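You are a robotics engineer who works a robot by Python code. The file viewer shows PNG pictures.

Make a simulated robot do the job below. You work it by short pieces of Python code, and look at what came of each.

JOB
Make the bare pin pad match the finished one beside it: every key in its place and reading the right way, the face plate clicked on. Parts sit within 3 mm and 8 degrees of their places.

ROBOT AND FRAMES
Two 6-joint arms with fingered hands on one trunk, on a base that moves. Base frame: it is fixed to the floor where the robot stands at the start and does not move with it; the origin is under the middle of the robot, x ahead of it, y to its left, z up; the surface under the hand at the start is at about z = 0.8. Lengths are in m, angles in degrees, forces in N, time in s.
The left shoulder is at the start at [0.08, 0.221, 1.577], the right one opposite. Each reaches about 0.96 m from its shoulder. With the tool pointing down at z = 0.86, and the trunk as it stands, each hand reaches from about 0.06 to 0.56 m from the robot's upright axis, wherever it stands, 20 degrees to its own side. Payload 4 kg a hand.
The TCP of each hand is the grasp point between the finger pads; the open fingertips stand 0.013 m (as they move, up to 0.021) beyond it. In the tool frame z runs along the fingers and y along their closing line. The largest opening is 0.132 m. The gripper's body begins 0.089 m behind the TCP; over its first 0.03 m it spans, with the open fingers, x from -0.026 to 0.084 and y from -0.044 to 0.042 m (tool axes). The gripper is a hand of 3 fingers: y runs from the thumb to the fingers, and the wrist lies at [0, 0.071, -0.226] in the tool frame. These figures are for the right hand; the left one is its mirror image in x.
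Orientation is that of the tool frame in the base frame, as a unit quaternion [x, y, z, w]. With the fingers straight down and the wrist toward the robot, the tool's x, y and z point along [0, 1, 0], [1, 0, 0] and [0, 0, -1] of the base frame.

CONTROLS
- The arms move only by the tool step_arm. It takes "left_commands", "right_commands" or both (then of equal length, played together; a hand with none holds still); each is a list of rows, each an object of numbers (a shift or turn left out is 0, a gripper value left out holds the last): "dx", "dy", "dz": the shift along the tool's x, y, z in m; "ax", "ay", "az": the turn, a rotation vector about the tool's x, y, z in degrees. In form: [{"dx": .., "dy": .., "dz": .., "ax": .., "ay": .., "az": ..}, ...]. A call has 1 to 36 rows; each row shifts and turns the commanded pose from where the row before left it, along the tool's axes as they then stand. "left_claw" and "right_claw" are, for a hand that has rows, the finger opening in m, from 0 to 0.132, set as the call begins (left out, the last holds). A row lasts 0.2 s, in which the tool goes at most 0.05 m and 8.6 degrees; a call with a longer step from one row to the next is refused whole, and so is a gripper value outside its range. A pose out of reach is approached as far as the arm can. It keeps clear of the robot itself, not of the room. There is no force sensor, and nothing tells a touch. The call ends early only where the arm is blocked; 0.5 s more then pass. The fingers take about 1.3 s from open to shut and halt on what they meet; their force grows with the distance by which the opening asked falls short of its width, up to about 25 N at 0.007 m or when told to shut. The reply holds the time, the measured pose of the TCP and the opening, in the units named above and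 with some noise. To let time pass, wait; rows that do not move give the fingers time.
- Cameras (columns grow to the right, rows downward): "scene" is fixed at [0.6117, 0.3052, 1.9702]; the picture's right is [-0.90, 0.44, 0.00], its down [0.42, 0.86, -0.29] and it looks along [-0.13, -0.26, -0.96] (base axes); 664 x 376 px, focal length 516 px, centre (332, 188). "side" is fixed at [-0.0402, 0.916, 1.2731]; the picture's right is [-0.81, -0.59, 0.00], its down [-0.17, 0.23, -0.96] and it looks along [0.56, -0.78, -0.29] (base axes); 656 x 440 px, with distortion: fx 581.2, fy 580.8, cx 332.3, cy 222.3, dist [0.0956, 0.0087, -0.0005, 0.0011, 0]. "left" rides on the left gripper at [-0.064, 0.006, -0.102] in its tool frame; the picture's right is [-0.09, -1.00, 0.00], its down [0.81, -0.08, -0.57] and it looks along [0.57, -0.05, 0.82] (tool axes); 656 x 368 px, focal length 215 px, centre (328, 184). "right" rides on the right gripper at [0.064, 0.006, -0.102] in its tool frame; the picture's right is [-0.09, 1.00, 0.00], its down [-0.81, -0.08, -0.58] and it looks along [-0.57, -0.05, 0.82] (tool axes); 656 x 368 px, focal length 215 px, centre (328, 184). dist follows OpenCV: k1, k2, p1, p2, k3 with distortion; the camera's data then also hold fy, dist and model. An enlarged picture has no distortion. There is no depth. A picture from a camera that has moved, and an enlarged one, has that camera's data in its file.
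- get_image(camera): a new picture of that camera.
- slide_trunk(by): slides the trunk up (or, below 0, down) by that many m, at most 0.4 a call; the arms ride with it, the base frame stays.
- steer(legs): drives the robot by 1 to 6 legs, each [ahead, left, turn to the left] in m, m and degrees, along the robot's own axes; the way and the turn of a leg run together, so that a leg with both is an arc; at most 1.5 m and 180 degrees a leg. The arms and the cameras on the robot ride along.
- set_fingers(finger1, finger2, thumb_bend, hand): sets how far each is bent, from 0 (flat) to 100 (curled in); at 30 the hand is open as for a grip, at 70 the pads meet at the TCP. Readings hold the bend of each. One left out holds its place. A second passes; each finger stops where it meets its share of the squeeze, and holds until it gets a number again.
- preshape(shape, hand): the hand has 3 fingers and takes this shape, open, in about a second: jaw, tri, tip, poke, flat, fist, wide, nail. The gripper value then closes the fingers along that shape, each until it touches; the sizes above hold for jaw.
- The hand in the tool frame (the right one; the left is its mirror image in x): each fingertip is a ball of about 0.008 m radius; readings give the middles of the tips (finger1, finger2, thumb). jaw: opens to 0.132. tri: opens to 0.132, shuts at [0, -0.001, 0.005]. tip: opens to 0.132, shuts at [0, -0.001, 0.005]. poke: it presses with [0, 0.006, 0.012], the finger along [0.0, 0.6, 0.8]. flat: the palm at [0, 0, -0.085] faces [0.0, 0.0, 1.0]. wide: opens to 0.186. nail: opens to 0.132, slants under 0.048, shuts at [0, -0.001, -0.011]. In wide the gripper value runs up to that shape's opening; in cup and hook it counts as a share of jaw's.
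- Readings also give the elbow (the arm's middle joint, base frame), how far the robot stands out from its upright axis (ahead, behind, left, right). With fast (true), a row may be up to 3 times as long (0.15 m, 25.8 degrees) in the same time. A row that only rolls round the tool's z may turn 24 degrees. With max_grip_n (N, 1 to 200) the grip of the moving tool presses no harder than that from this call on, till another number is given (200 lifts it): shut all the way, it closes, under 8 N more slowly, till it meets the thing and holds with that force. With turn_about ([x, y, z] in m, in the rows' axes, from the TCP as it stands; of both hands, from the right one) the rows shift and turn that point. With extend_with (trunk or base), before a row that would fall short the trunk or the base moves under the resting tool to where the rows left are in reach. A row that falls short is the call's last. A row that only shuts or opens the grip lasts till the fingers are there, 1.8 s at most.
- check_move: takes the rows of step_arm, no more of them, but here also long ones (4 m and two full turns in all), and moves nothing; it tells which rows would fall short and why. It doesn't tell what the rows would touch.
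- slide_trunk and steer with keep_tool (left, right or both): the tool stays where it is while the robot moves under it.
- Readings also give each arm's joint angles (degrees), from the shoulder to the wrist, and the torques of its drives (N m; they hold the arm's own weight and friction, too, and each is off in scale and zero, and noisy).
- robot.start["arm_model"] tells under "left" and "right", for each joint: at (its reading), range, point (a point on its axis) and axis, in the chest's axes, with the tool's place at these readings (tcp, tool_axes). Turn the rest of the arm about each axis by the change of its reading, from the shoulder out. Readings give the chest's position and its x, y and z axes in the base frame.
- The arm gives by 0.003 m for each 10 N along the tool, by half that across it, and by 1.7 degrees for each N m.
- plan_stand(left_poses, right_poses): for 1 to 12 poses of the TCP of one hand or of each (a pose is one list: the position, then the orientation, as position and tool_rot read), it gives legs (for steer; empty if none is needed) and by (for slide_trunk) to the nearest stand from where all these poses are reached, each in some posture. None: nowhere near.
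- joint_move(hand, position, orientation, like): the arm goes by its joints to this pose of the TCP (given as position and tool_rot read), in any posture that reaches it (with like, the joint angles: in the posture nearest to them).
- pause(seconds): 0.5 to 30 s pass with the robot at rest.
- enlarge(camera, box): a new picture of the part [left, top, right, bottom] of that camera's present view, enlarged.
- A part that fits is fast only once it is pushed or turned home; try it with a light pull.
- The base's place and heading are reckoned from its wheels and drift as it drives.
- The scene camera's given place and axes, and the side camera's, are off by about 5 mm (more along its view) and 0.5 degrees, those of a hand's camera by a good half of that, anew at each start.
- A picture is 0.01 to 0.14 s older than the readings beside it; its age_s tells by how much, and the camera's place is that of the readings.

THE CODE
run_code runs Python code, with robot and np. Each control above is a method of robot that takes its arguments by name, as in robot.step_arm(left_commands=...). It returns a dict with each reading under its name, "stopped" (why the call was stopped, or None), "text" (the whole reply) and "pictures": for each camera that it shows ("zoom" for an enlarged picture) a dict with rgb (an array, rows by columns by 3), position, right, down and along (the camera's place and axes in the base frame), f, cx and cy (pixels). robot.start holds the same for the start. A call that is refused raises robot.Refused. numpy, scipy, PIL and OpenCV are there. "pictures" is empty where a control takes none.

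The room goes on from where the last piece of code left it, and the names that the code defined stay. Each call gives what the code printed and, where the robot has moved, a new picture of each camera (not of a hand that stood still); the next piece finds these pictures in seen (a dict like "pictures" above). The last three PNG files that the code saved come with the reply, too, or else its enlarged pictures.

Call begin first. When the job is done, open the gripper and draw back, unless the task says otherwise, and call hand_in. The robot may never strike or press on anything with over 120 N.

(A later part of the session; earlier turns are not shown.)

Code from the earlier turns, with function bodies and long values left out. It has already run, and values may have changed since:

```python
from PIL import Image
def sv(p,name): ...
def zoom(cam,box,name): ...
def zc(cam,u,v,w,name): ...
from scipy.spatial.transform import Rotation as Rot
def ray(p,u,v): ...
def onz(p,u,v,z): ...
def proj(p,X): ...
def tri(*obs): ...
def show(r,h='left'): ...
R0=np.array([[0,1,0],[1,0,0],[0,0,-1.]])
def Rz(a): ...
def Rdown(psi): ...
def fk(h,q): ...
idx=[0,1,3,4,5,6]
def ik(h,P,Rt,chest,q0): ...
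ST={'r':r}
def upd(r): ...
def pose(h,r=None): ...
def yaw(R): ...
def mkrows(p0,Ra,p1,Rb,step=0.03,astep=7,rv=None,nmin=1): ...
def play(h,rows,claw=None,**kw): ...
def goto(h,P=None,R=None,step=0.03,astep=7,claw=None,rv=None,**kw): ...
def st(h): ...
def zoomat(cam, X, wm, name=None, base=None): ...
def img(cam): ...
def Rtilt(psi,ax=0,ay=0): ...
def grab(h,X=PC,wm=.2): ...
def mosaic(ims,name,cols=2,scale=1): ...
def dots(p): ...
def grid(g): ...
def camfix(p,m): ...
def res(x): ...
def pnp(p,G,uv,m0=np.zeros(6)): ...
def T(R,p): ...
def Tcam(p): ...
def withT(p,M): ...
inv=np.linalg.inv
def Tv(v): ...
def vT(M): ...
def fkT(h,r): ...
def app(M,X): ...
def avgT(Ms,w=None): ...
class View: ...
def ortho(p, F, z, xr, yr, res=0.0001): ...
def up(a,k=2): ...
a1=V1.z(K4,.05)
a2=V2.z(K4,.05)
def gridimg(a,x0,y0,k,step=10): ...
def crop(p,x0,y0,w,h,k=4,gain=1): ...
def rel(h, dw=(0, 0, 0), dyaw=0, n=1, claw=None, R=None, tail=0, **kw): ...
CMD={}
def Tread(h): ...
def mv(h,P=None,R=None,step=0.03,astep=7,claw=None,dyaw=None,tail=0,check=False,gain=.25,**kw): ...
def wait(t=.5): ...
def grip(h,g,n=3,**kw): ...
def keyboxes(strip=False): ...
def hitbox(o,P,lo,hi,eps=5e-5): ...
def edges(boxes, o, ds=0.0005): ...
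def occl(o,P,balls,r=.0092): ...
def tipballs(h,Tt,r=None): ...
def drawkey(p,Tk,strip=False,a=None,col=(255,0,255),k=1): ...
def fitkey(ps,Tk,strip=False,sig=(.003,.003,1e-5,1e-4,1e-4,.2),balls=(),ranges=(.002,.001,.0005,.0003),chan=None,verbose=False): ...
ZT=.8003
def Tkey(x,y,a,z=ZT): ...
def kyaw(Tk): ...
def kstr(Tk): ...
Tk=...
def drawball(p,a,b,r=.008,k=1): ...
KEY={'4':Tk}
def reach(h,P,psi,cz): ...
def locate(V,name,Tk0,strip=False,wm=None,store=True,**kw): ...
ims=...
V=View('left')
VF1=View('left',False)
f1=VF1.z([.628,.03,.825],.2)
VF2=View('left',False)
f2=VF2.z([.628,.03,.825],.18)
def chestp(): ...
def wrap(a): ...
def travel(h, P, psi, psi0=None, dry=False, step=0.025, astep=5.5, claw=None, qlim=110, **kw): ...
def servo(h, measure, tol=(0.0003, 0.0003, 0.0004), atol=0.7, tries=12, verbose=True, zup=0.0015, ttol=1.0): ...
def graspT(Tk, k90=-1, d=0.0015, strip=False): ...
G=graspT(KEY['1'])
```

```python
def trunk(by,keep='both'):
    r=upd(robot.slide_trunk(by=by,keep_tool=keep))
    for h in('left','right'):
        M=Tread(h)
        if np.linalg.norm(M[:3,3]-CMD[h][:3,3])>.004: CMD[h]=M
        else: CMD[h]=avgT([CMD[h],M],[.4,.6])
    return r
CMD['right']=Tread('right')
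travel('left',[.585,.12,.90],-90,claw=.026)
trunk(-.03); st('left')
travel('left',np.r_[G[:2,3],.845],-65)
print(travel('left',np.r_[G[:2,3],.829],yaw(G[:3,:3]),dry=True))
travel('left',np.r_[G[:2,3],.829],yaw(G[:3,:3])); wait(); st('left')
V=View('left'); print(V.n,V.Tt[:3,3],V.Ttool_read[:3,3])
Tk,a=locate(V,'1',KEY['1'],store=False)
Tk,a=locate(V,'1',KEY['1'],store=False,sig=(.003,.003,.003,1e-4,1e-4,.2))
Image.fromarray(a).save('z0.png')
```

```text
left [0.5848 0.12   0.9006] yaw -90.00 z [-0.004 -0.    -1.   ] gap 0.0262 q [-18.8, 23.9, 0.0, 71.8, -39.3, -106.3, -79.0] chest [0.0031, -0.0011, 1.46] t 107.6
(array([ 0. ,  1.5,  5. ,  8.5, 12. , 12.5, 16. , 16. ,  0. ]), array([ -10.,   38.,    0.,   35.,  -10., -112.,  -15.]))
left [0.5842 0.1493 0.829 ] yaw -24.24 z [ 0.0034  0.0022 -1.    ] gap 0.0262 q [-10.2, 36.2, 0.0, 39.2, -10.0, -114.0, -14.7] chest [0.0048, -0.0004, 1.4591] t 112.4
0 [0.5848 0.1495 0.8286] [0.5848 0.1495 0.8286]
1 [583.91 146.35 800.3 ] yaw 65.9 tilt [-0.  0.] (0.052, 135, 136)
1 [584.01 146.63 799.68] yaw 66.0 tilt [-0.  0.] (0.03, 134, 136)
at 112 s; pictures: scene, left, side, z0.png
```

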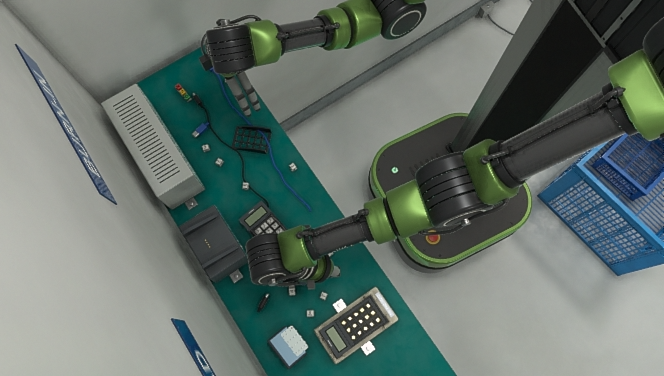

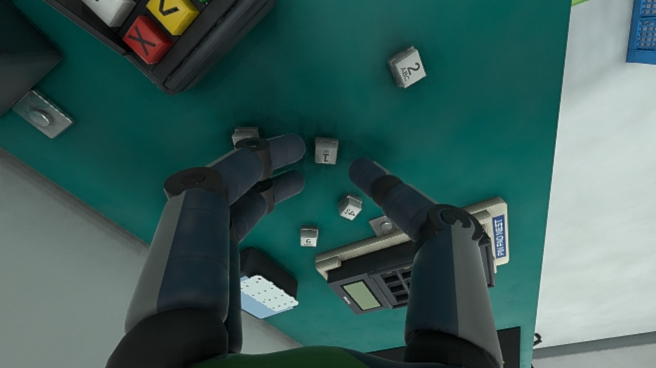

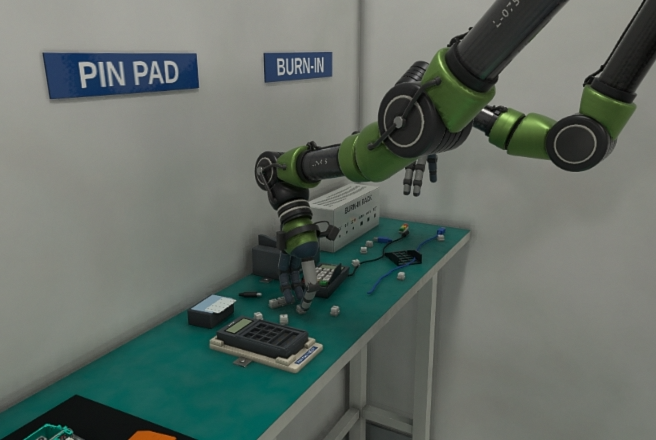

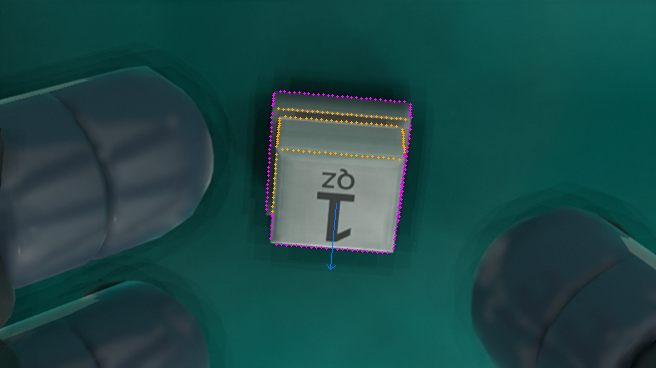

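```python
ZF=(.003,.003,.003,1e-4,1e-4,.2)
for p in (a1,a2):
    Tk,e=fitkey(p,KEY['4'],sig=ZF); print(kstr(Tk),e)
for n in '246':
    locate(V,n,KEY[n],store=False,sig=ZF)
LAST={}
def meas_pick(h,name,k90=-1,d=.0015,strip=False,chan=None,usedots=False):
    def m():
        V=View(h,usedots); p=V.z(app(KEY[name],[0,0,.007]),.08 if strip else .05)
        T0=KEY[name].copy(); T0[2,3]=ZT
        Tk,e=fitkey(p,T0,strip,sig=(.003,.003,.001,1e-4,1e-4,.2),balls=tipballs(h,V.Tt),chan=chan)
        LAST.update(V=V,p=p,Tk=Tk,e=e,strip=strip)
        if e[0]>.12 or e[1]<.5*e[2]: 
            Image.fromarray(drawkey(p,Tk,strip)).save('bad.png'); raise Exception('bad fit %s'%(e,))
        KEY[name]=Tk
        if verbose_fit: print('   fit',kstr(Tk),e)
        return V.Tt,graspT(Tk,k90,d,strip)
    return m
verbose_fit=True
m=meas_pick('left','1'); Ta,Tg=m(); e=Tg[:3,3]-Ta[:3,3]; print(e)
mv('left',CMD['left'][:3,3]+[e[0],e[1],0]); mv('left',CMD['left'][:3,3]+[0,0,e[2]],step=.005,gain=0); wait()
print(servo('left',m,tol=(.0004,.0008,.0004)))
Image.fromarray(drawkey(LAST['p'],LAST['Tk'],k=2)).save('z0.png')
zoomat('side',KEY['1'][:3,3]+[0,0,.015],.1,'z1.png');
```

```text
[582.77 197.86 800.81] yaw 131.6 tilt [-0. -0.] (0.014, 126, 128)
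[582.67 198.24 801.19] yaw 131.6 tilt [-0. -0.] (0.045, 142, 143)
2 [528.76 115.35 799.41] yaw -166.2 tilt [-0. -0.] (0.026, 127, 128)
4 [582.07 197.42 800.04] yaw 131.5 tilt [-0. -0.] (0.005, 131, 133)
6 [623.87 217.2  801.38] yaw -114.2 tilt [ 0. -0.] (0.027, 143, 144)
   fit [584.01 146.63 799.69] yaw 66.0 tilt [-0.  0.] (0.022, 134, 136)
[-0.0024 -0.0021 -0.0133]
   fit [583.14 146.46 799.81] yaw 65.9 tilt [-0.  0.] (0.021, 136, 138)
  servo 0 [-0.29 -1.18 -0.11] [ 0.23 -0.15 -0.08]
   fit [584.29 146.55 799.72] yaw 66.0 tilt [-0.  0.] (0.035, 135, 136)
  servo 1 [-0.11  0.29 -0.3 ] [ 0.27 -0.23 -0.2 ]
True
at 117 s; pictures: scene, left, side, z0.png, z1.png
```

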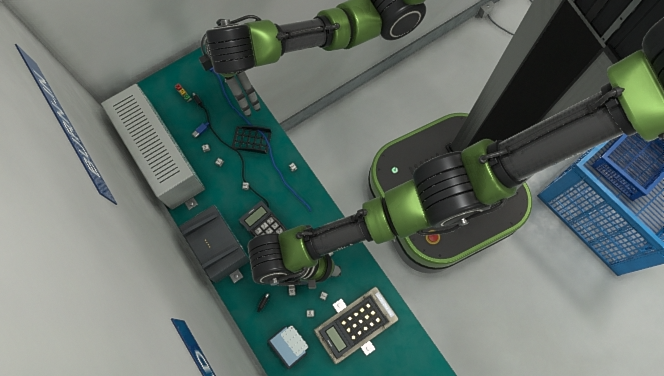

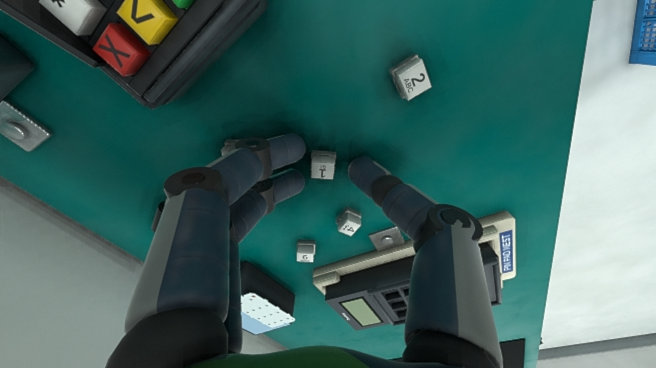

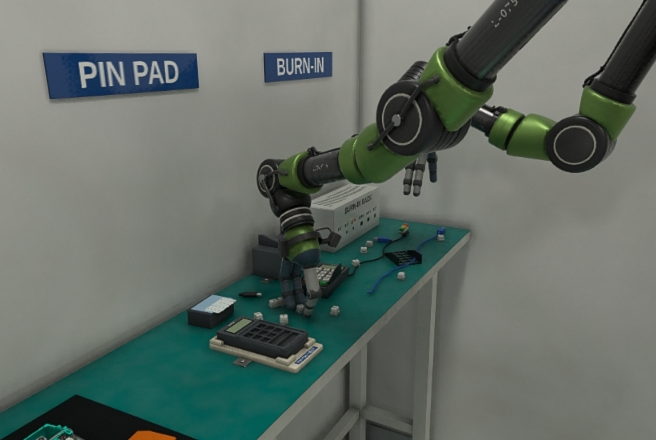

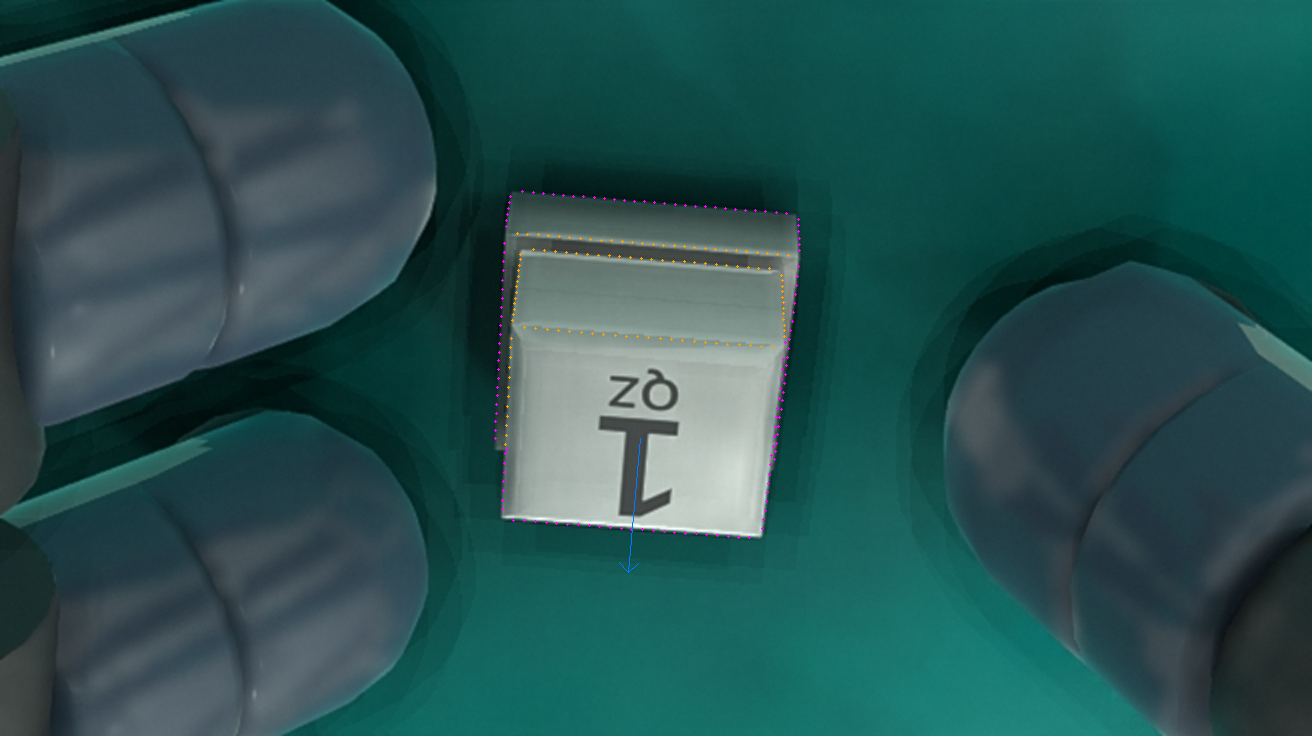

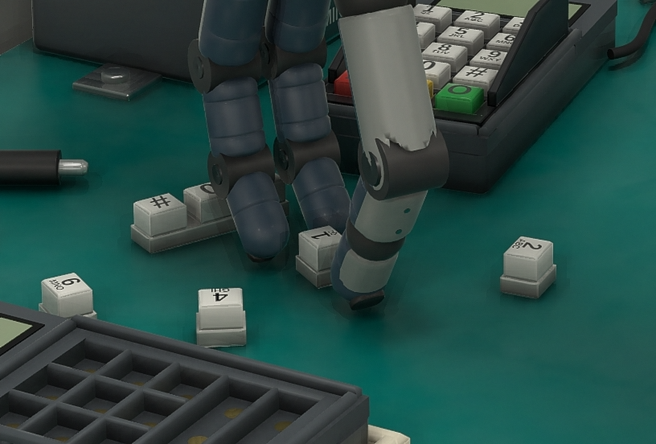

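```python
IH={}
def inhand(h,T0,strip=False,chan=None,sig=(.002,.002,.001,.08,.08,.15),V=None,**kw):
    # T0: guess of key pose in tool frame
    V=V or View(h,False); p=V.z(app(V.Tt@T0,[0,0,.007]),.08 if strip else .05)
    Tk,e=fitkey(p,V.Tt@T0,strip,sig=sig,balls=tipballs(h,V.Tt),chan=chan,**kw)
    Ti=inv(V.Tt)@Tk; LAST.update(V=V,p=p,Tk=Tk,e=e,strip=strip)
    top=app(Ti,[0,0,.0123]); Rr=R0@Ti[:3,:3]
    print('in hand: top',np.round(top*1000,2),'yaw %.1f'%np.degrees(np.arctan2(Rr[1,0],Rr[0,0])),'tilt(tool x,y)',np.round(np.degrees(Ti[:2,2]),1),e,'gap',ST['r'][h+'_finger_gap'])
    return Ti,drawkey(p,Tk,strip)
Ti0=inv(LAST['V'].Tt)@LAST['Tk']
Ti,i0=inhand('left',Ti0)
r=grip('left',0.0,6,max_grip_n=4); print(r['left_finger_gap'],r['left_fingertips'],r['clock'])
Ti,i1=inhand('left',Ti)
mv('left',CMD['left'][:3,3]+[0,0,.004],step=.002); wait()
Ti,i2=inhand('left',Ti)
ps,_=zoomat('side',KEY['1'][:3,3]+[0,0,.015],.1)
mosaic([i0,i1,i2,ps['rgb']],'m.png')
```

```text
in hand: top [-0.35  1.84  2.95] yaw 89.8 tilt(tool x,y) [-0.4 -0.6] (0.016, 137, 138) gap 0.0262
0.006 [[-0.0119, 0.0108, 0.0063], [0.0127, 0.0078, 0.0053], [-0.0004, -0.013, 0.0033]] 118.5
in hand: top [0.07 1.3  3.19] yaw 87.7 tilt(tool x,y) [-0.1  6. ] (0.024, 46, 48) gap 0.006
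in hand: top [0.18 1.32 3.37] yaw 87.6 tilt(tool x,y) [0.1 6. ] (0.017, 46, 48) gap 0.006
at 120 s; pictures: scene, left, side, m.png
```

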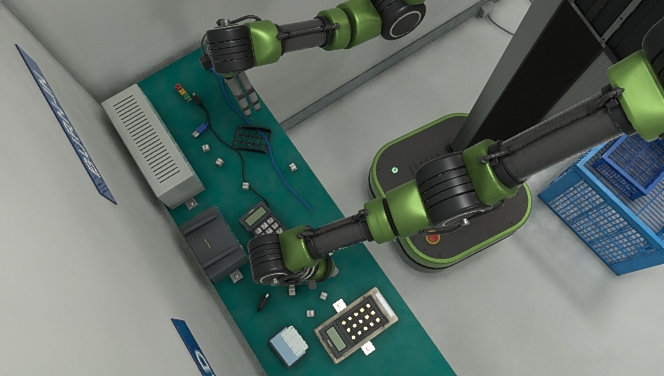

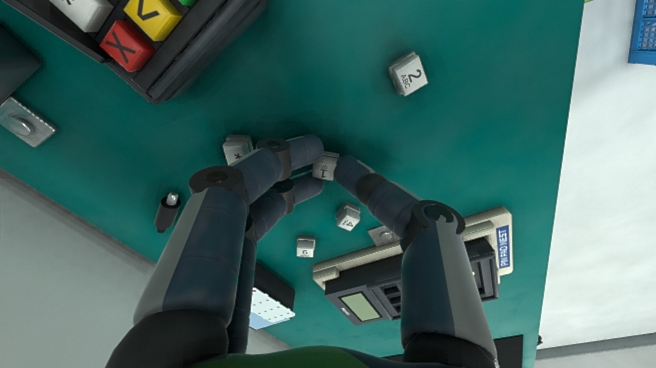

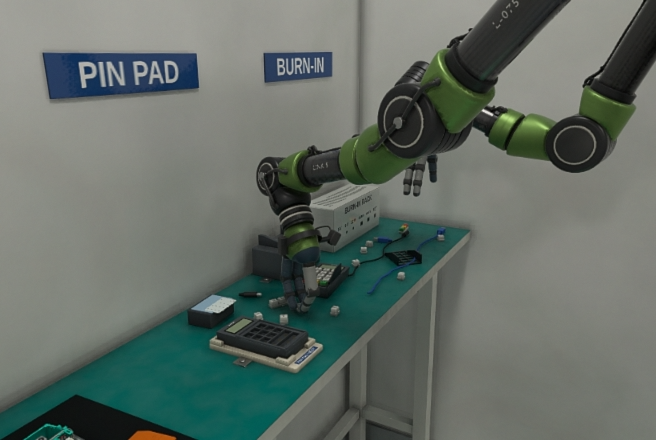

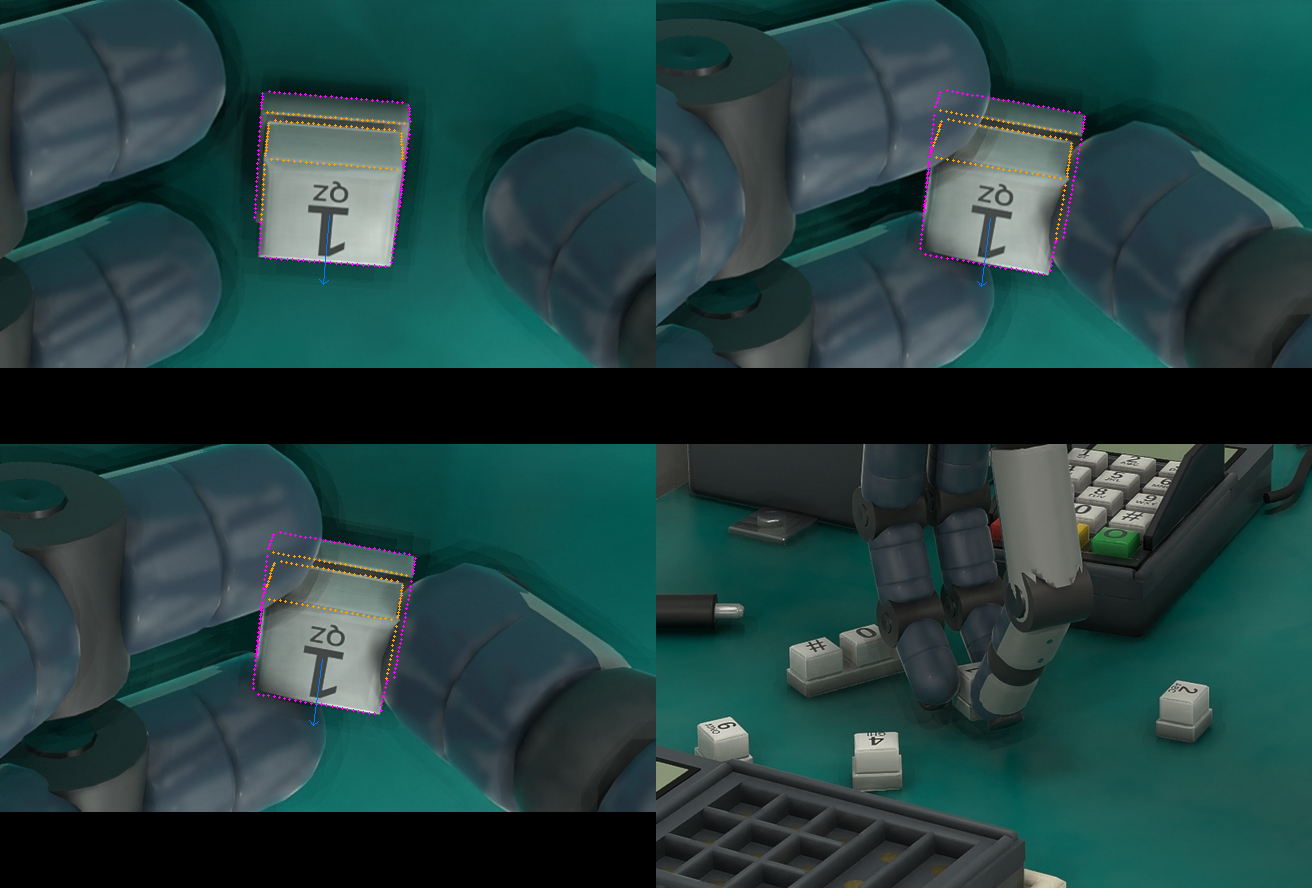

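```python
print('bottom before',app(Ti,[0,0,0])*1000,'centre',app(Ti,[0,0,.006])*1000)
r=grip('left',0.022,5); wait()
Tg=Ti0.copy(); Tg[2,3]+=.004
Tj,i0=inhand('left',Tg,sig=(.003,.003,.002,.02,.02,.2))
print('bottom after',app(Tj,[0,0,0])*1000)
KEY['1']=LAST['Tk']; KEY['1']=Tkey(*KEY['1'][:2,3],kyaw(KEY['1']))
verbose_fit=False
print(servo('left',meas_pick('left','1'),tol=(.0004,.0008,.0004)))
Ti0=inv(LAST['V'].Tt)@LAST['Tk']
Ti,i1=inhand('left',Ti0); PRE=(LAST['p'],LAST['Tk'])
r=grip('left',0.0,6,max_grip_n=1.5); print(r['left_finger_gap'],r['left_fingertips'],r['clock'])
Ti,i2=inhand('left',Ti)
mv('left',CMD['left'][:3,3]+[0,0,.004],step=.002); wait()
Ti,i3=inhand('left',Ti)
mosaic([i0,i1,i2,i3],'m.png')
```

```text
bottom before [ 0.1509  0.0356 15.6031] centre [0.1662 0.6623 9.6359]
in hand: top [0.18 1.42 6.81] yaw 72.5 tilt(tool x,y) [-0.3  0.2] (0.014, 131, 131) gap 0.0225
bottom after [ 0.2378  1.3728 19.113 ]
  servo 0 [-0.18 -0.89  3.69] [ 0.15 -0.23 17.57]
  servo 1 [-0.08 -0.39  0.73] [-0.02  0.07 -0.18]
  servo 2 [-0.34 -0.63  1.5 ] [-0.01  0.09 -0.07]
  servo 3 [ 0.19 -0.51 -0.64] [ 0.01  0.1  -0.12]
  servo 4 [ 0.16  0.1  -0.71] [-0.03  0.11 -0.1 ]
  servo 5 [-0.31 -0.13 -1.19] [ 0.01  0.14 -0.15]
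  servo 6 [-0.43  0.32 -1.12] [-0.01  0.12 -0.1 ]
  servo 7 [-0.83 -0.01 -0.16] [-0.07  0.09 -0.13]
  servo 8 [-0.24  0.25  0.37] [-0.04  0.15 -0.11]
True
in hand: top [-0.08  1.98  3.62] yaw 89.8 tilt(tool x,y) [-0.5 -0.7] (0.017, 137, 138) gap 0.0229
0.0077 [[-0.0115, 0.0132, 0.0047], [0.0126, 0.0138, 0.0047], [0.0003, -0.0119, 0.0035]] 135.8
in hand: top [0.64 2.53 4.35] yaw 91.6 tilt(tool x,y) [1.  2.7] (0.025, 64, 65) gap 0.0077
in hand: top [0.72 2.55 4.48] yaw 91.6 tilt(tool x,y) [1.2 2.9] (0.02, 64, 65) gap 0.0077
at 137 s; pictures: scene, left, side, m.png
```

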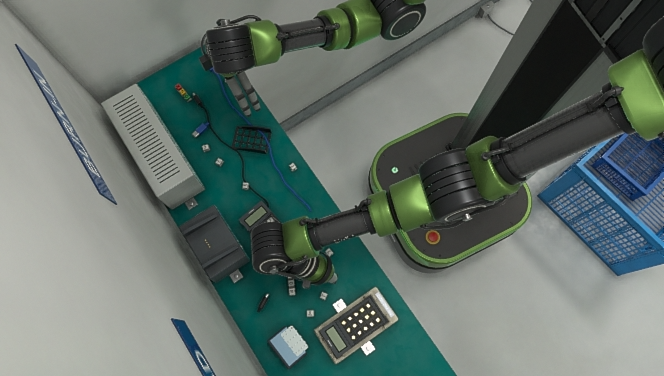

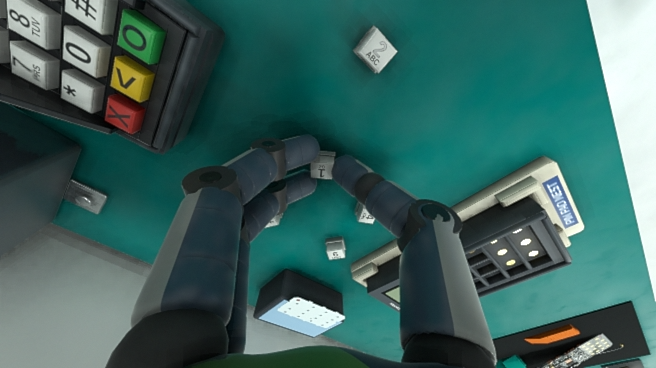

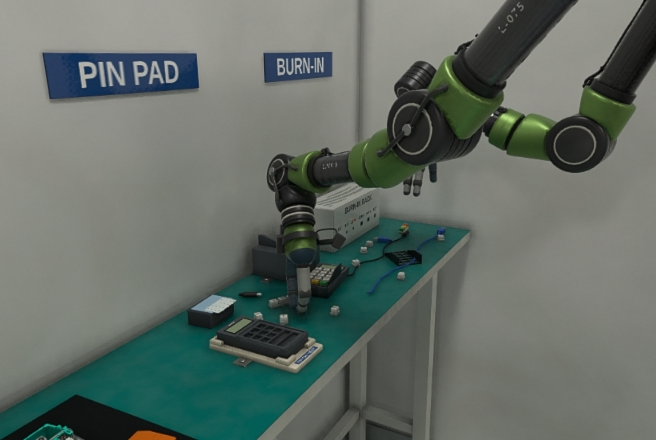

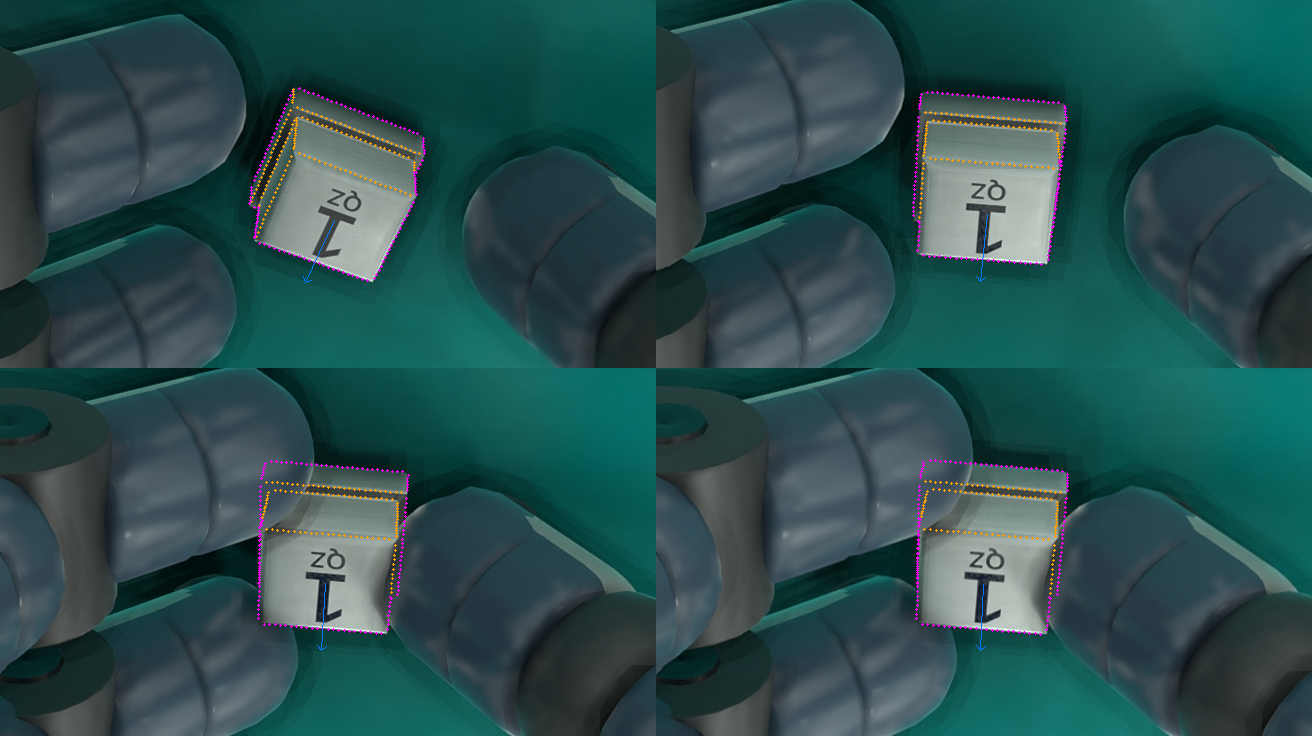

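```python
def droptest(release):
    global Ti
    print(' before: bottom',app(Ti,[0,0,0])*1000,'centre',app(Ti,[0,0,.006])*1000, ST['r']['left_fingertips'],ST['r']['left_bend'])
    release(); wait()
    Tg=Ti0.copy(); Tg[2,3]+=.004
    Tj,i0=inhand('left',Tg,sig=(.003,.003,.002,.02,.02,.2))
    print(' after: bottom',app(Tj,[0,0,0])*1000,ST['r']['left_fingertips'])
    KEY['1']=Tkey(*LAST['Tk'][:2,3],kyaw(LAST['Tk'])); return i0
def regrip(f,d=.0015):
    global Ti,Ti0,PRE
    grip('left',0.022,3)
    print(servo('left',meas_pick('left','1',d=d),tol=(.0004,.0008,.0005),verbose=False))
    Ti0=inv(LAST['V'].Tt)@LAST['Tk']
    Ti,i1=inhand('left',Ti0); PRE=(LAST['p'],LAST['Tk'])
    r=grip('left',0.0,6,max_grip_n=f)
    mv('left',CMD['left'][:3,3]+[0,0,.004],step=.002); wait()
    Ti,i3=inhand('left',Ti); return i3
ims=[droptest(lambda:grip('left',0.016,3))]
ims.append(regrip(1.0))
ims.append(droptest(lambda:grip('left',0.016,3)))
ims.append(regrip(1.0))
mosaic(ims,'m.png')
```

```text
before: bottom [ 0.4614  1.9275 16.7606] centre [ 0.5862  2.2295 10.7695] [[-0.0115, 0.0132, 0.0047], [0.0126, 0.0138, 0.0047], [0.0003, -0.0119, 0.0035]] [67.0, 67.0, 68.0]
in hand: top [0.01 2.16 6.87] yaw 90.1 tilt(tool x,y) [-0.3 -0.6] (0.027, 109, 111) gap 0.0152
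 after: bottom [ 0.0736  2.2831 19.167 ] [[-0.0127, 0.0153, 0.0048], [0.012, 0.0166, 0.005], [-0.0009, -0.0176, 0.0039]]
True
in hand: top [0.16 2.31 2.78] yaw 89.9 tilt(tool x,y) [-0.9 -0.9] (0.019, 137, 138) gap 0.0211
in hand: top [0.28 2.63 3.52] yaw 92.9 tilt(tool x,y) [0.2 2.1] (0.024, 59, 66) gap 0.0065
 before: bottom [ 0.2294  2.1833 15.8074] centre [0.2522 2.4035 9.8115] [[-0.0125, 0.0131, 0.0047], [0.0118, 0.0129, 0.0054], [0.0004, -0.0128, 0.0052]] [67.0, 67.0, 69.0]
in hand: top [-0.23  2.57  6.66] yaw 90.1 tilt(tool x,y) [-0.3 -0.4] (0.024, 103, 112) gap 0.0163
 after: bottom [-0.1783  2.6627 18.9623] [[-0.0127, 0.0161, 0.005], [0.0114, 0.0166, 0.0049], [0.0001, -0.0167, 0.0043]]
True
in hand: top [0.01 1.77 3.36] yaw 90.0 tilt(tool x,y) [-0.6 -0.7] (0.015, 137, 138) gap 0.0221
in hand: top [-0.49  0.26  3.39] yaw 85.6 tilt(tool x,y) [-0.8  1.4] (0.01, 47, 48) gap 0.0072
at 156 s; pictures: scene, side, m.png
```

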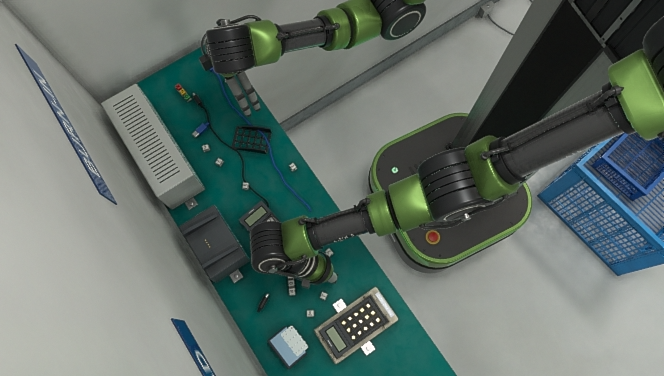

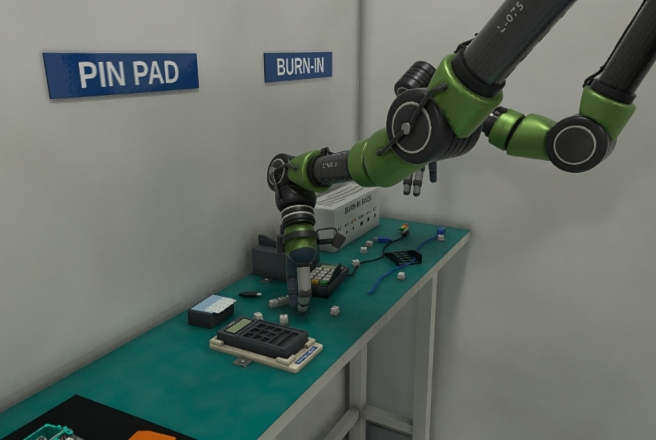

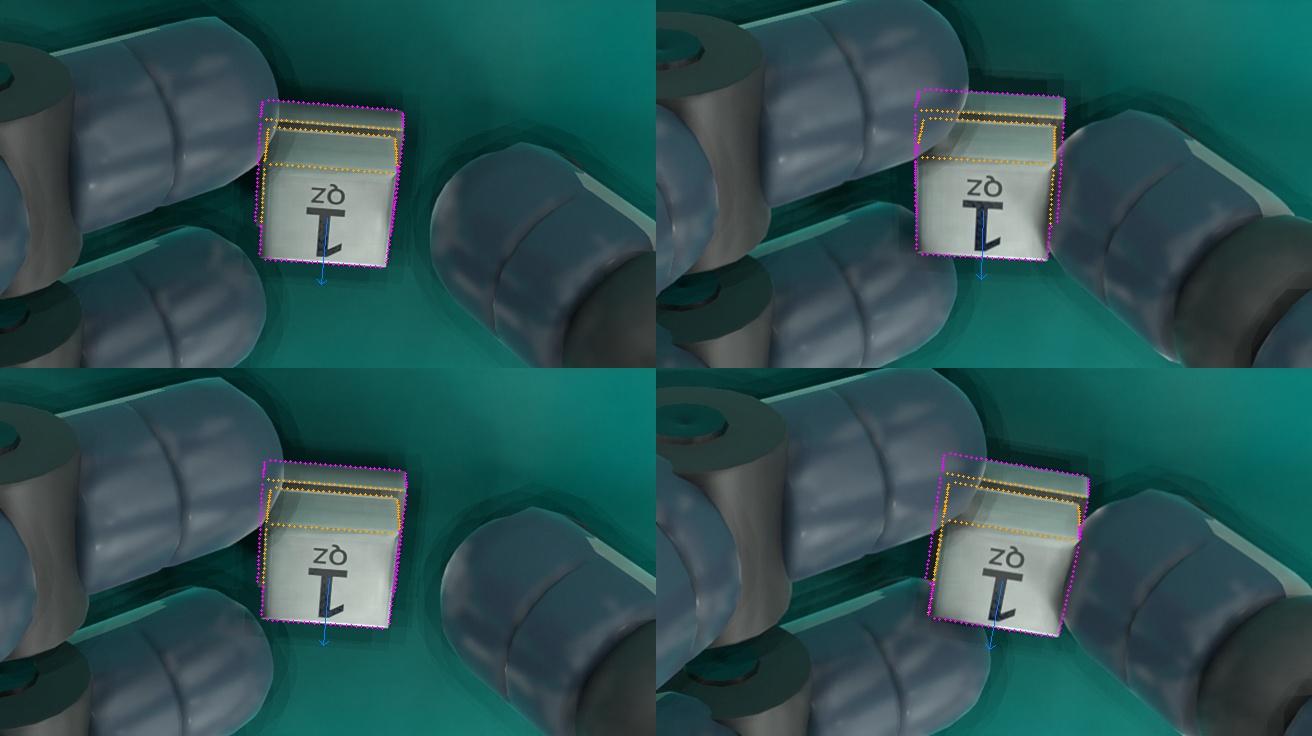

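```python
ims=[droptest(lambda:grip('left',0.016,3))]
for k in range(3):
    print('--'); ims.append(regrip(1.0)); ims.append(droptest(lambda:grip('left',0.016,3)))
mosaic(ims,'m.png',3,.7)
```

```text
before: bottom [-0.3251 -0.0536 15.6873] centre [-0.4048  0.0975  9.6897] [[-0.0118, 0.0108, 0.0057], [0.012, 0.009, 0.004], [0.0001, -0.0133, 0.0038]] [68.0, 69.0, 67.0]
in hand: top [-0.17  0.38  6.78] yaw 75.4 tilt(tool x,y) [-0.9 -0. ] (0.014, 131, 131) gap 0.0165
 after: bottom [ 0.0304  0.3879 19.0772] [[-0.0125, 0.0161, 0.0047], [0.0121, 0.0159, 0.0048], [0.0002, -0.0166, 0.0041]]
--
True
in hand: top [-0.11  2.07  3.32] yaw 89.7 tilt(tool x,y) [-0.3 -0.5] (0.015, 136, 138) gap 0.0221
in hand: top [2.92 1.77 7.77] yaw 85.9 tilt(tool x,y) [7.5 2.5] (0.042, 49, 52) gap 0.0067
 before: bottom [ 1.3126  1.2267 19.9535] centre [ 2.0969  1.4937 14.011 ] [[-0.0125, 0.0133, 0.0054], [0.0115, 0.0083, 0.0049], [-0.0002, -0.0121, 0.0034]] [67.0, 70.0, 68.0]
in hand: top [-0.61  2.43  6.79] yaw 74.9 tilt(tool x,y) [-0.8 -0. ] (0.006, 107, 108) gap 0.0155
 after: bottom [-0.4308  2.4421 19.0873] [[-0.012, 0.0166, 0.0051], [0.0116, 0.0144, 0.0054], [0.0001, -0.0161, 0.0033]]
--
True
in hand: top [0.28 1.66 3.  ] yaw 89.9 tilt(tool x,y) [-0.8 -0.6] (0.015, 137, 138) gap 0.0219
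in hand: top [0.61 2.71 2.88] yaw 93.2 tilt(tool x,y) [1.5 0. ] (0.02, 33, 34) gap 0.0043
 before: bottom [ 0.2939  2.7029 15.1732] centre [0.447  2.7072 9.1751] [[-0.0127, 0.0088, 0.0051], [0.0114, 0.0139, 0.0059], [0.0007, -0.011, 0.0041]] [69.0, 66.0, 69.0]
in hand: top [-4.69  2.78  2.07] yaw 103.9 tilt(tool x,y) [-10.3  -6.7] (0.064, 89, 106) gap 0.015
 after: bottom [-2.4714  4.2242 14.0838] [[-0.0125, 0.0157, 0.0052], [0.0117, 0.016, 0.0052], [0.0002, -0.017, 0.0042]]
--
True
in hand: top [-0.19  1.75  2.91] yaw 89.8 tilt(tool x,y) [-0.7 -0.5] (0.016, 137, 138) gap 0.0205
in hand: top [0.13 2.13 2.39] yaw 91.8 tilt(tool x,y) [-0.8  3.1] (0.017, 48, 48) gap 0.0063
 before: bottom [ 0.2878  1.4516 14.6722] centre [0.2086 1.7811 8.6817] [[-0.0115, 0.0113, 0.0048], [0.0115, 0.0129, 0.006], [0.0001, -0.012, 0.0047]] [68.0, 67.0, 68.0]
in hand: top [0.65 1.44 6.92] yaw 96.1 tilt(tool x,y) [0.1 0.6] (0.022, 120, 120) gap 0.0143
 after: bottom [ 0.6332  1.3016 19.2151] [[-0.0127, 0.016, 0.006], [0.0118, 0.0171, 0.0057], [0.0005, -0.0166, 0.0042]]
at 193 s; pictures: scene, left, side, m.png
```

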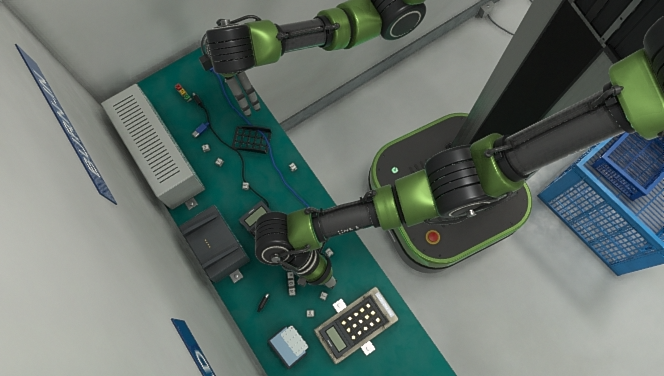

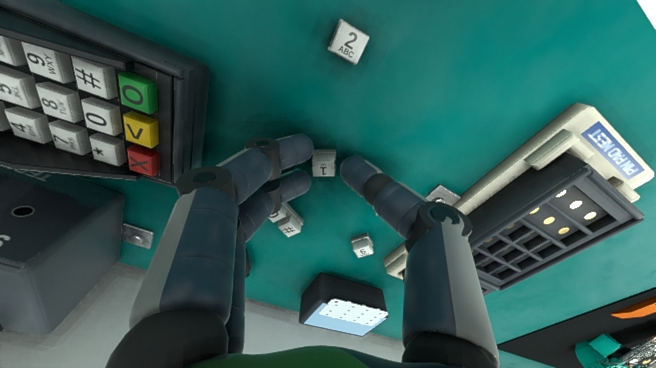

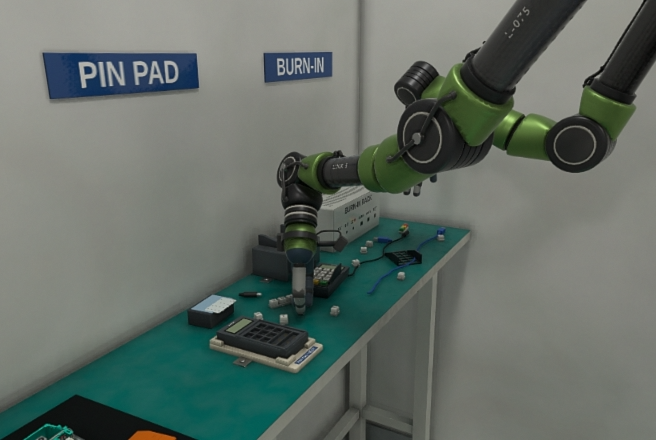

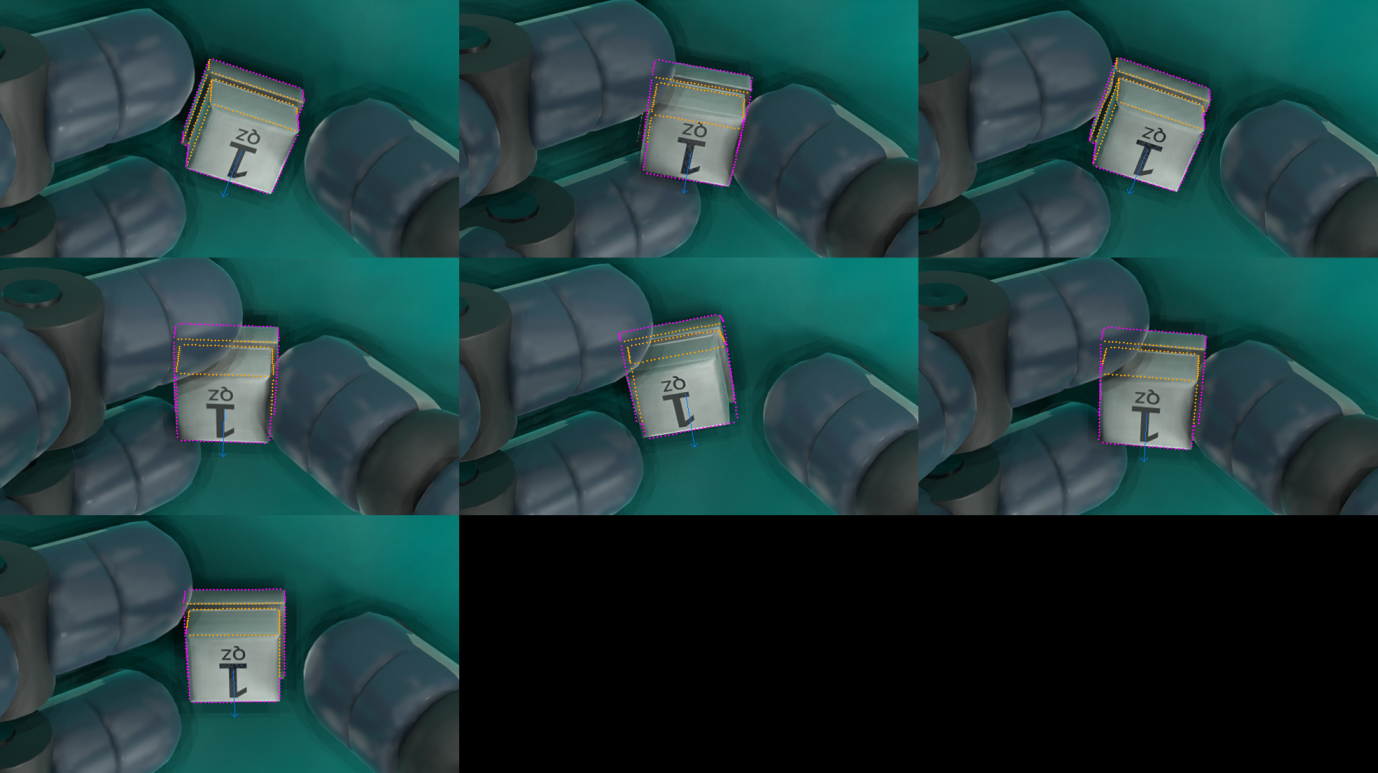

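```python
def regrip(f,g=0.0,d=.0015,k90=-1):
    global Ti,Ti0,PRE
    grip('left',0.020,3)
    print(servo('left',meas_pick('left','1',d=d,k90=k90),tol=(.0004,.0008,.0005),verbose=False))
    Ti0=inv(LAST['V'].Tt)@LAST['Tk']
    Ti,i1=inhand('left',Ti0); PRE=(LAST['p'],LAST['Tk'])
    r=grip('left',g,6,max_grip_n=f)
    mv('left',CMD['left'][:3,3]+[0,0,.004],step=.002); wait()
    Ti,i3=inhand('left',Ti,sig=(.002,.002,.0003,.05,.05,.15)); return i3
ims=[]
for f,g in [(3,.008),(3,.008),(3,.007)]:
    print('--',f,g); ims.append(regrip(f,g)); ims.append(droptest(lambda:grip('left',0.016,3)))
mosaic(ims,'m.png',2,.8)
```

```text
-- 3 0.008
True
in hand: top [0.15 1.27 3.18] yaw 89.6 tilt(tool x,y) [-0.3 -0.3] (0.019, 136, 138) gap 0.0176
in hand: top [0.81 1.11 4.5 ] yaw 92.1 tilt(tool x,y) [2.2 3.1] (0.033, 74, 80) gap 0.0132
 before: bottom [ 0.3369  0.4461 16.7697] centre [ 0.5678  0.7687 10.7828] [[-0.0113, 0.0128, 0.0043], [0.0115, 0.0118, 0.0043], [-0.0007, -0.0143, 0.0033]] [68.0, 68.0, 66.0]
in hand: top [-0.2   1.58  7.46] yaw 89.1 tilt(tool x,y) [-0.1 -0.3] (0.023, 115, 116) gap 0.0159
 after: bottom [-0.1729  1.6443 19.7601] [[-0.0119, 0.0157, 0.0046], [0.012, 0.0146, 0.0053], [0.0, -0.0171, 0.0043]]
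-- 3 0.008
True
in hand: top [-0.39  1.11  3.3 ] yaw 89.7 tilt(tool x,y) [-0.5 -0.3] (0.014, 137, 138) gap 0.0202
in hand: top [0.97 1.39 4.91] yaw 89.5 tilt(tool x,y) [1.  4.8] (0.022, 61, 62) gap 0.0107
 before: bottom [ 0.7667  0.3637 17.1671] centre [ 0.8672  0.8636 11.1888] [[-0.0117, 0.0123, 0.0054], [0.0116, 0.01, 0.0038], [0.0002, -0.0127, 0.0032]] [68.0, 69.0, 67.0]
in hand: top [-0.58  0.89  6.58] yaw 87.3 tilt(tool x,y) [-1.4  0.5] (0.023, 122, 123) gap 0.0148
 after: bottom [-0.2792  0.7852 18.8747] [[-0.012, 0.016, 0.0053], [0.012, 0.0161, 0.0054], [0.0007, -0.0168, 0.0046]]
-- 3 0.007
True
in hand: top [-0.22  2.08  2.96] yaw 89.8 tilt(tool x,y) [-0.5 -0.7] (0.016, 134, 135) gap 0.0188
in hand: top [0.19 2.96 2.92] yaw 86.8 tilt(tool x,y) [1.3 5.8] (0.011, 46, 48) gap 0.0084
 before: bottom [-0.0785  1.7118 15.1487] centre [0.0525 2.3228 9.1814] [[-0.0118, 0.0124, 0.0045], [0.0115, 0.0108, 0.0043], [-0.0006, -0.0112, 0.0028]] [67.0, 69.0, 68.0]
in hand: top [0.03 2.87 5.66] yaw 74.2 tilt(tool x,y) [-0.7 -0.1] (0.014, 105, 106) gap 0.0173
 after: bottom [ 0.1823  2.9005 17.9628] [[-0.012, 0.0156, 0.0051], [0.012, 0.0161, 0.0051], [-0.0002, -0.0171, 0.0041]]
at 227 s; pictures: scene, side, m.png
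```

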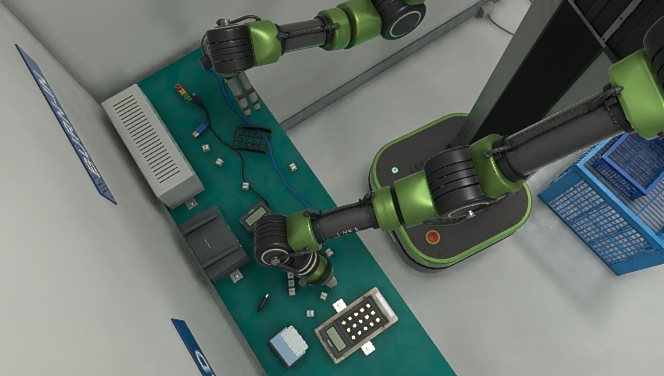

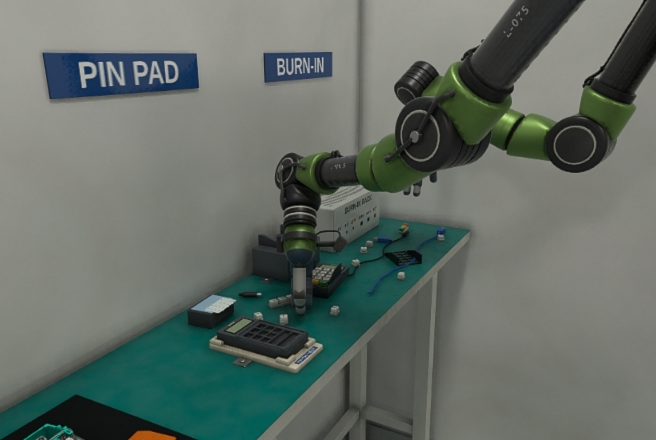

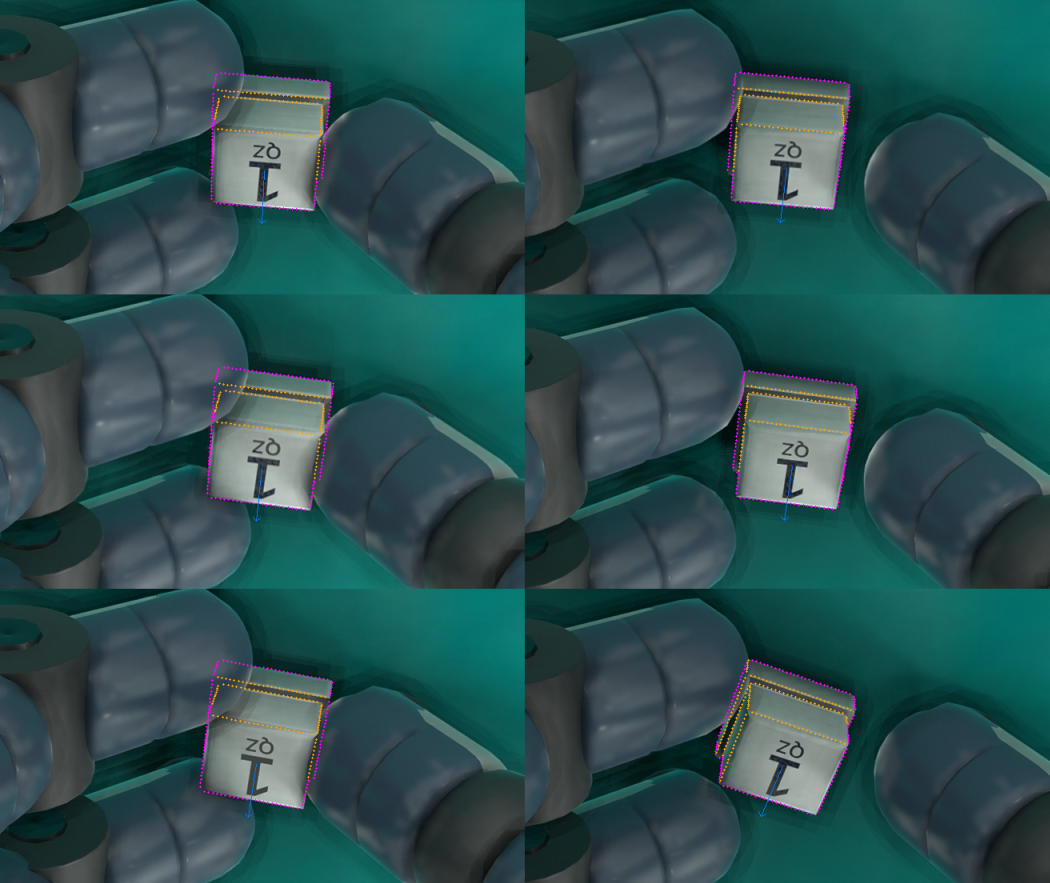

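```python
print(kstr(KEY['1']))
grip('left',.022,3)
mv('left',CMD['left'][:3,3]+[0,0,.009],step=.005); st('left')
G=graspT(KEY['1'],0); print(yaw(G[:3,:3]))
for z in (.816,.829): print(ik('left',np.r_[G[:2,3],z],G[:3,:3],chestp(),ST['r']['left_joint angles']))
```

```text
[583.59 145.64 800.3 ] yaw 20.6 tilt [0. 0.]
left [0.5818 0.1484 0.8292] yaw -53.53 z [-0.0025  0.0013 -1.    ] gap 0.0225 q [-13.5, 31.1, 0.0, 48.4, -26.2, -110.1, -42.5] chest [0.0057, 0.0008, 1.4568] t 229.1
20.640491628018978
(array([  -5.0915,   36.6711,    0.    ,   35.753 ,   17.2143, -108.8789,   25.9484]), np.float64(5.171528150186546e-10))
(array([  -5.0901,   35.0076,    0.    ,   41.0583,   17.6235, -112.3542,   27.1116]), np.float64(7.64735734832837e-15))
at 229 s; pictures: scene, left, side
```

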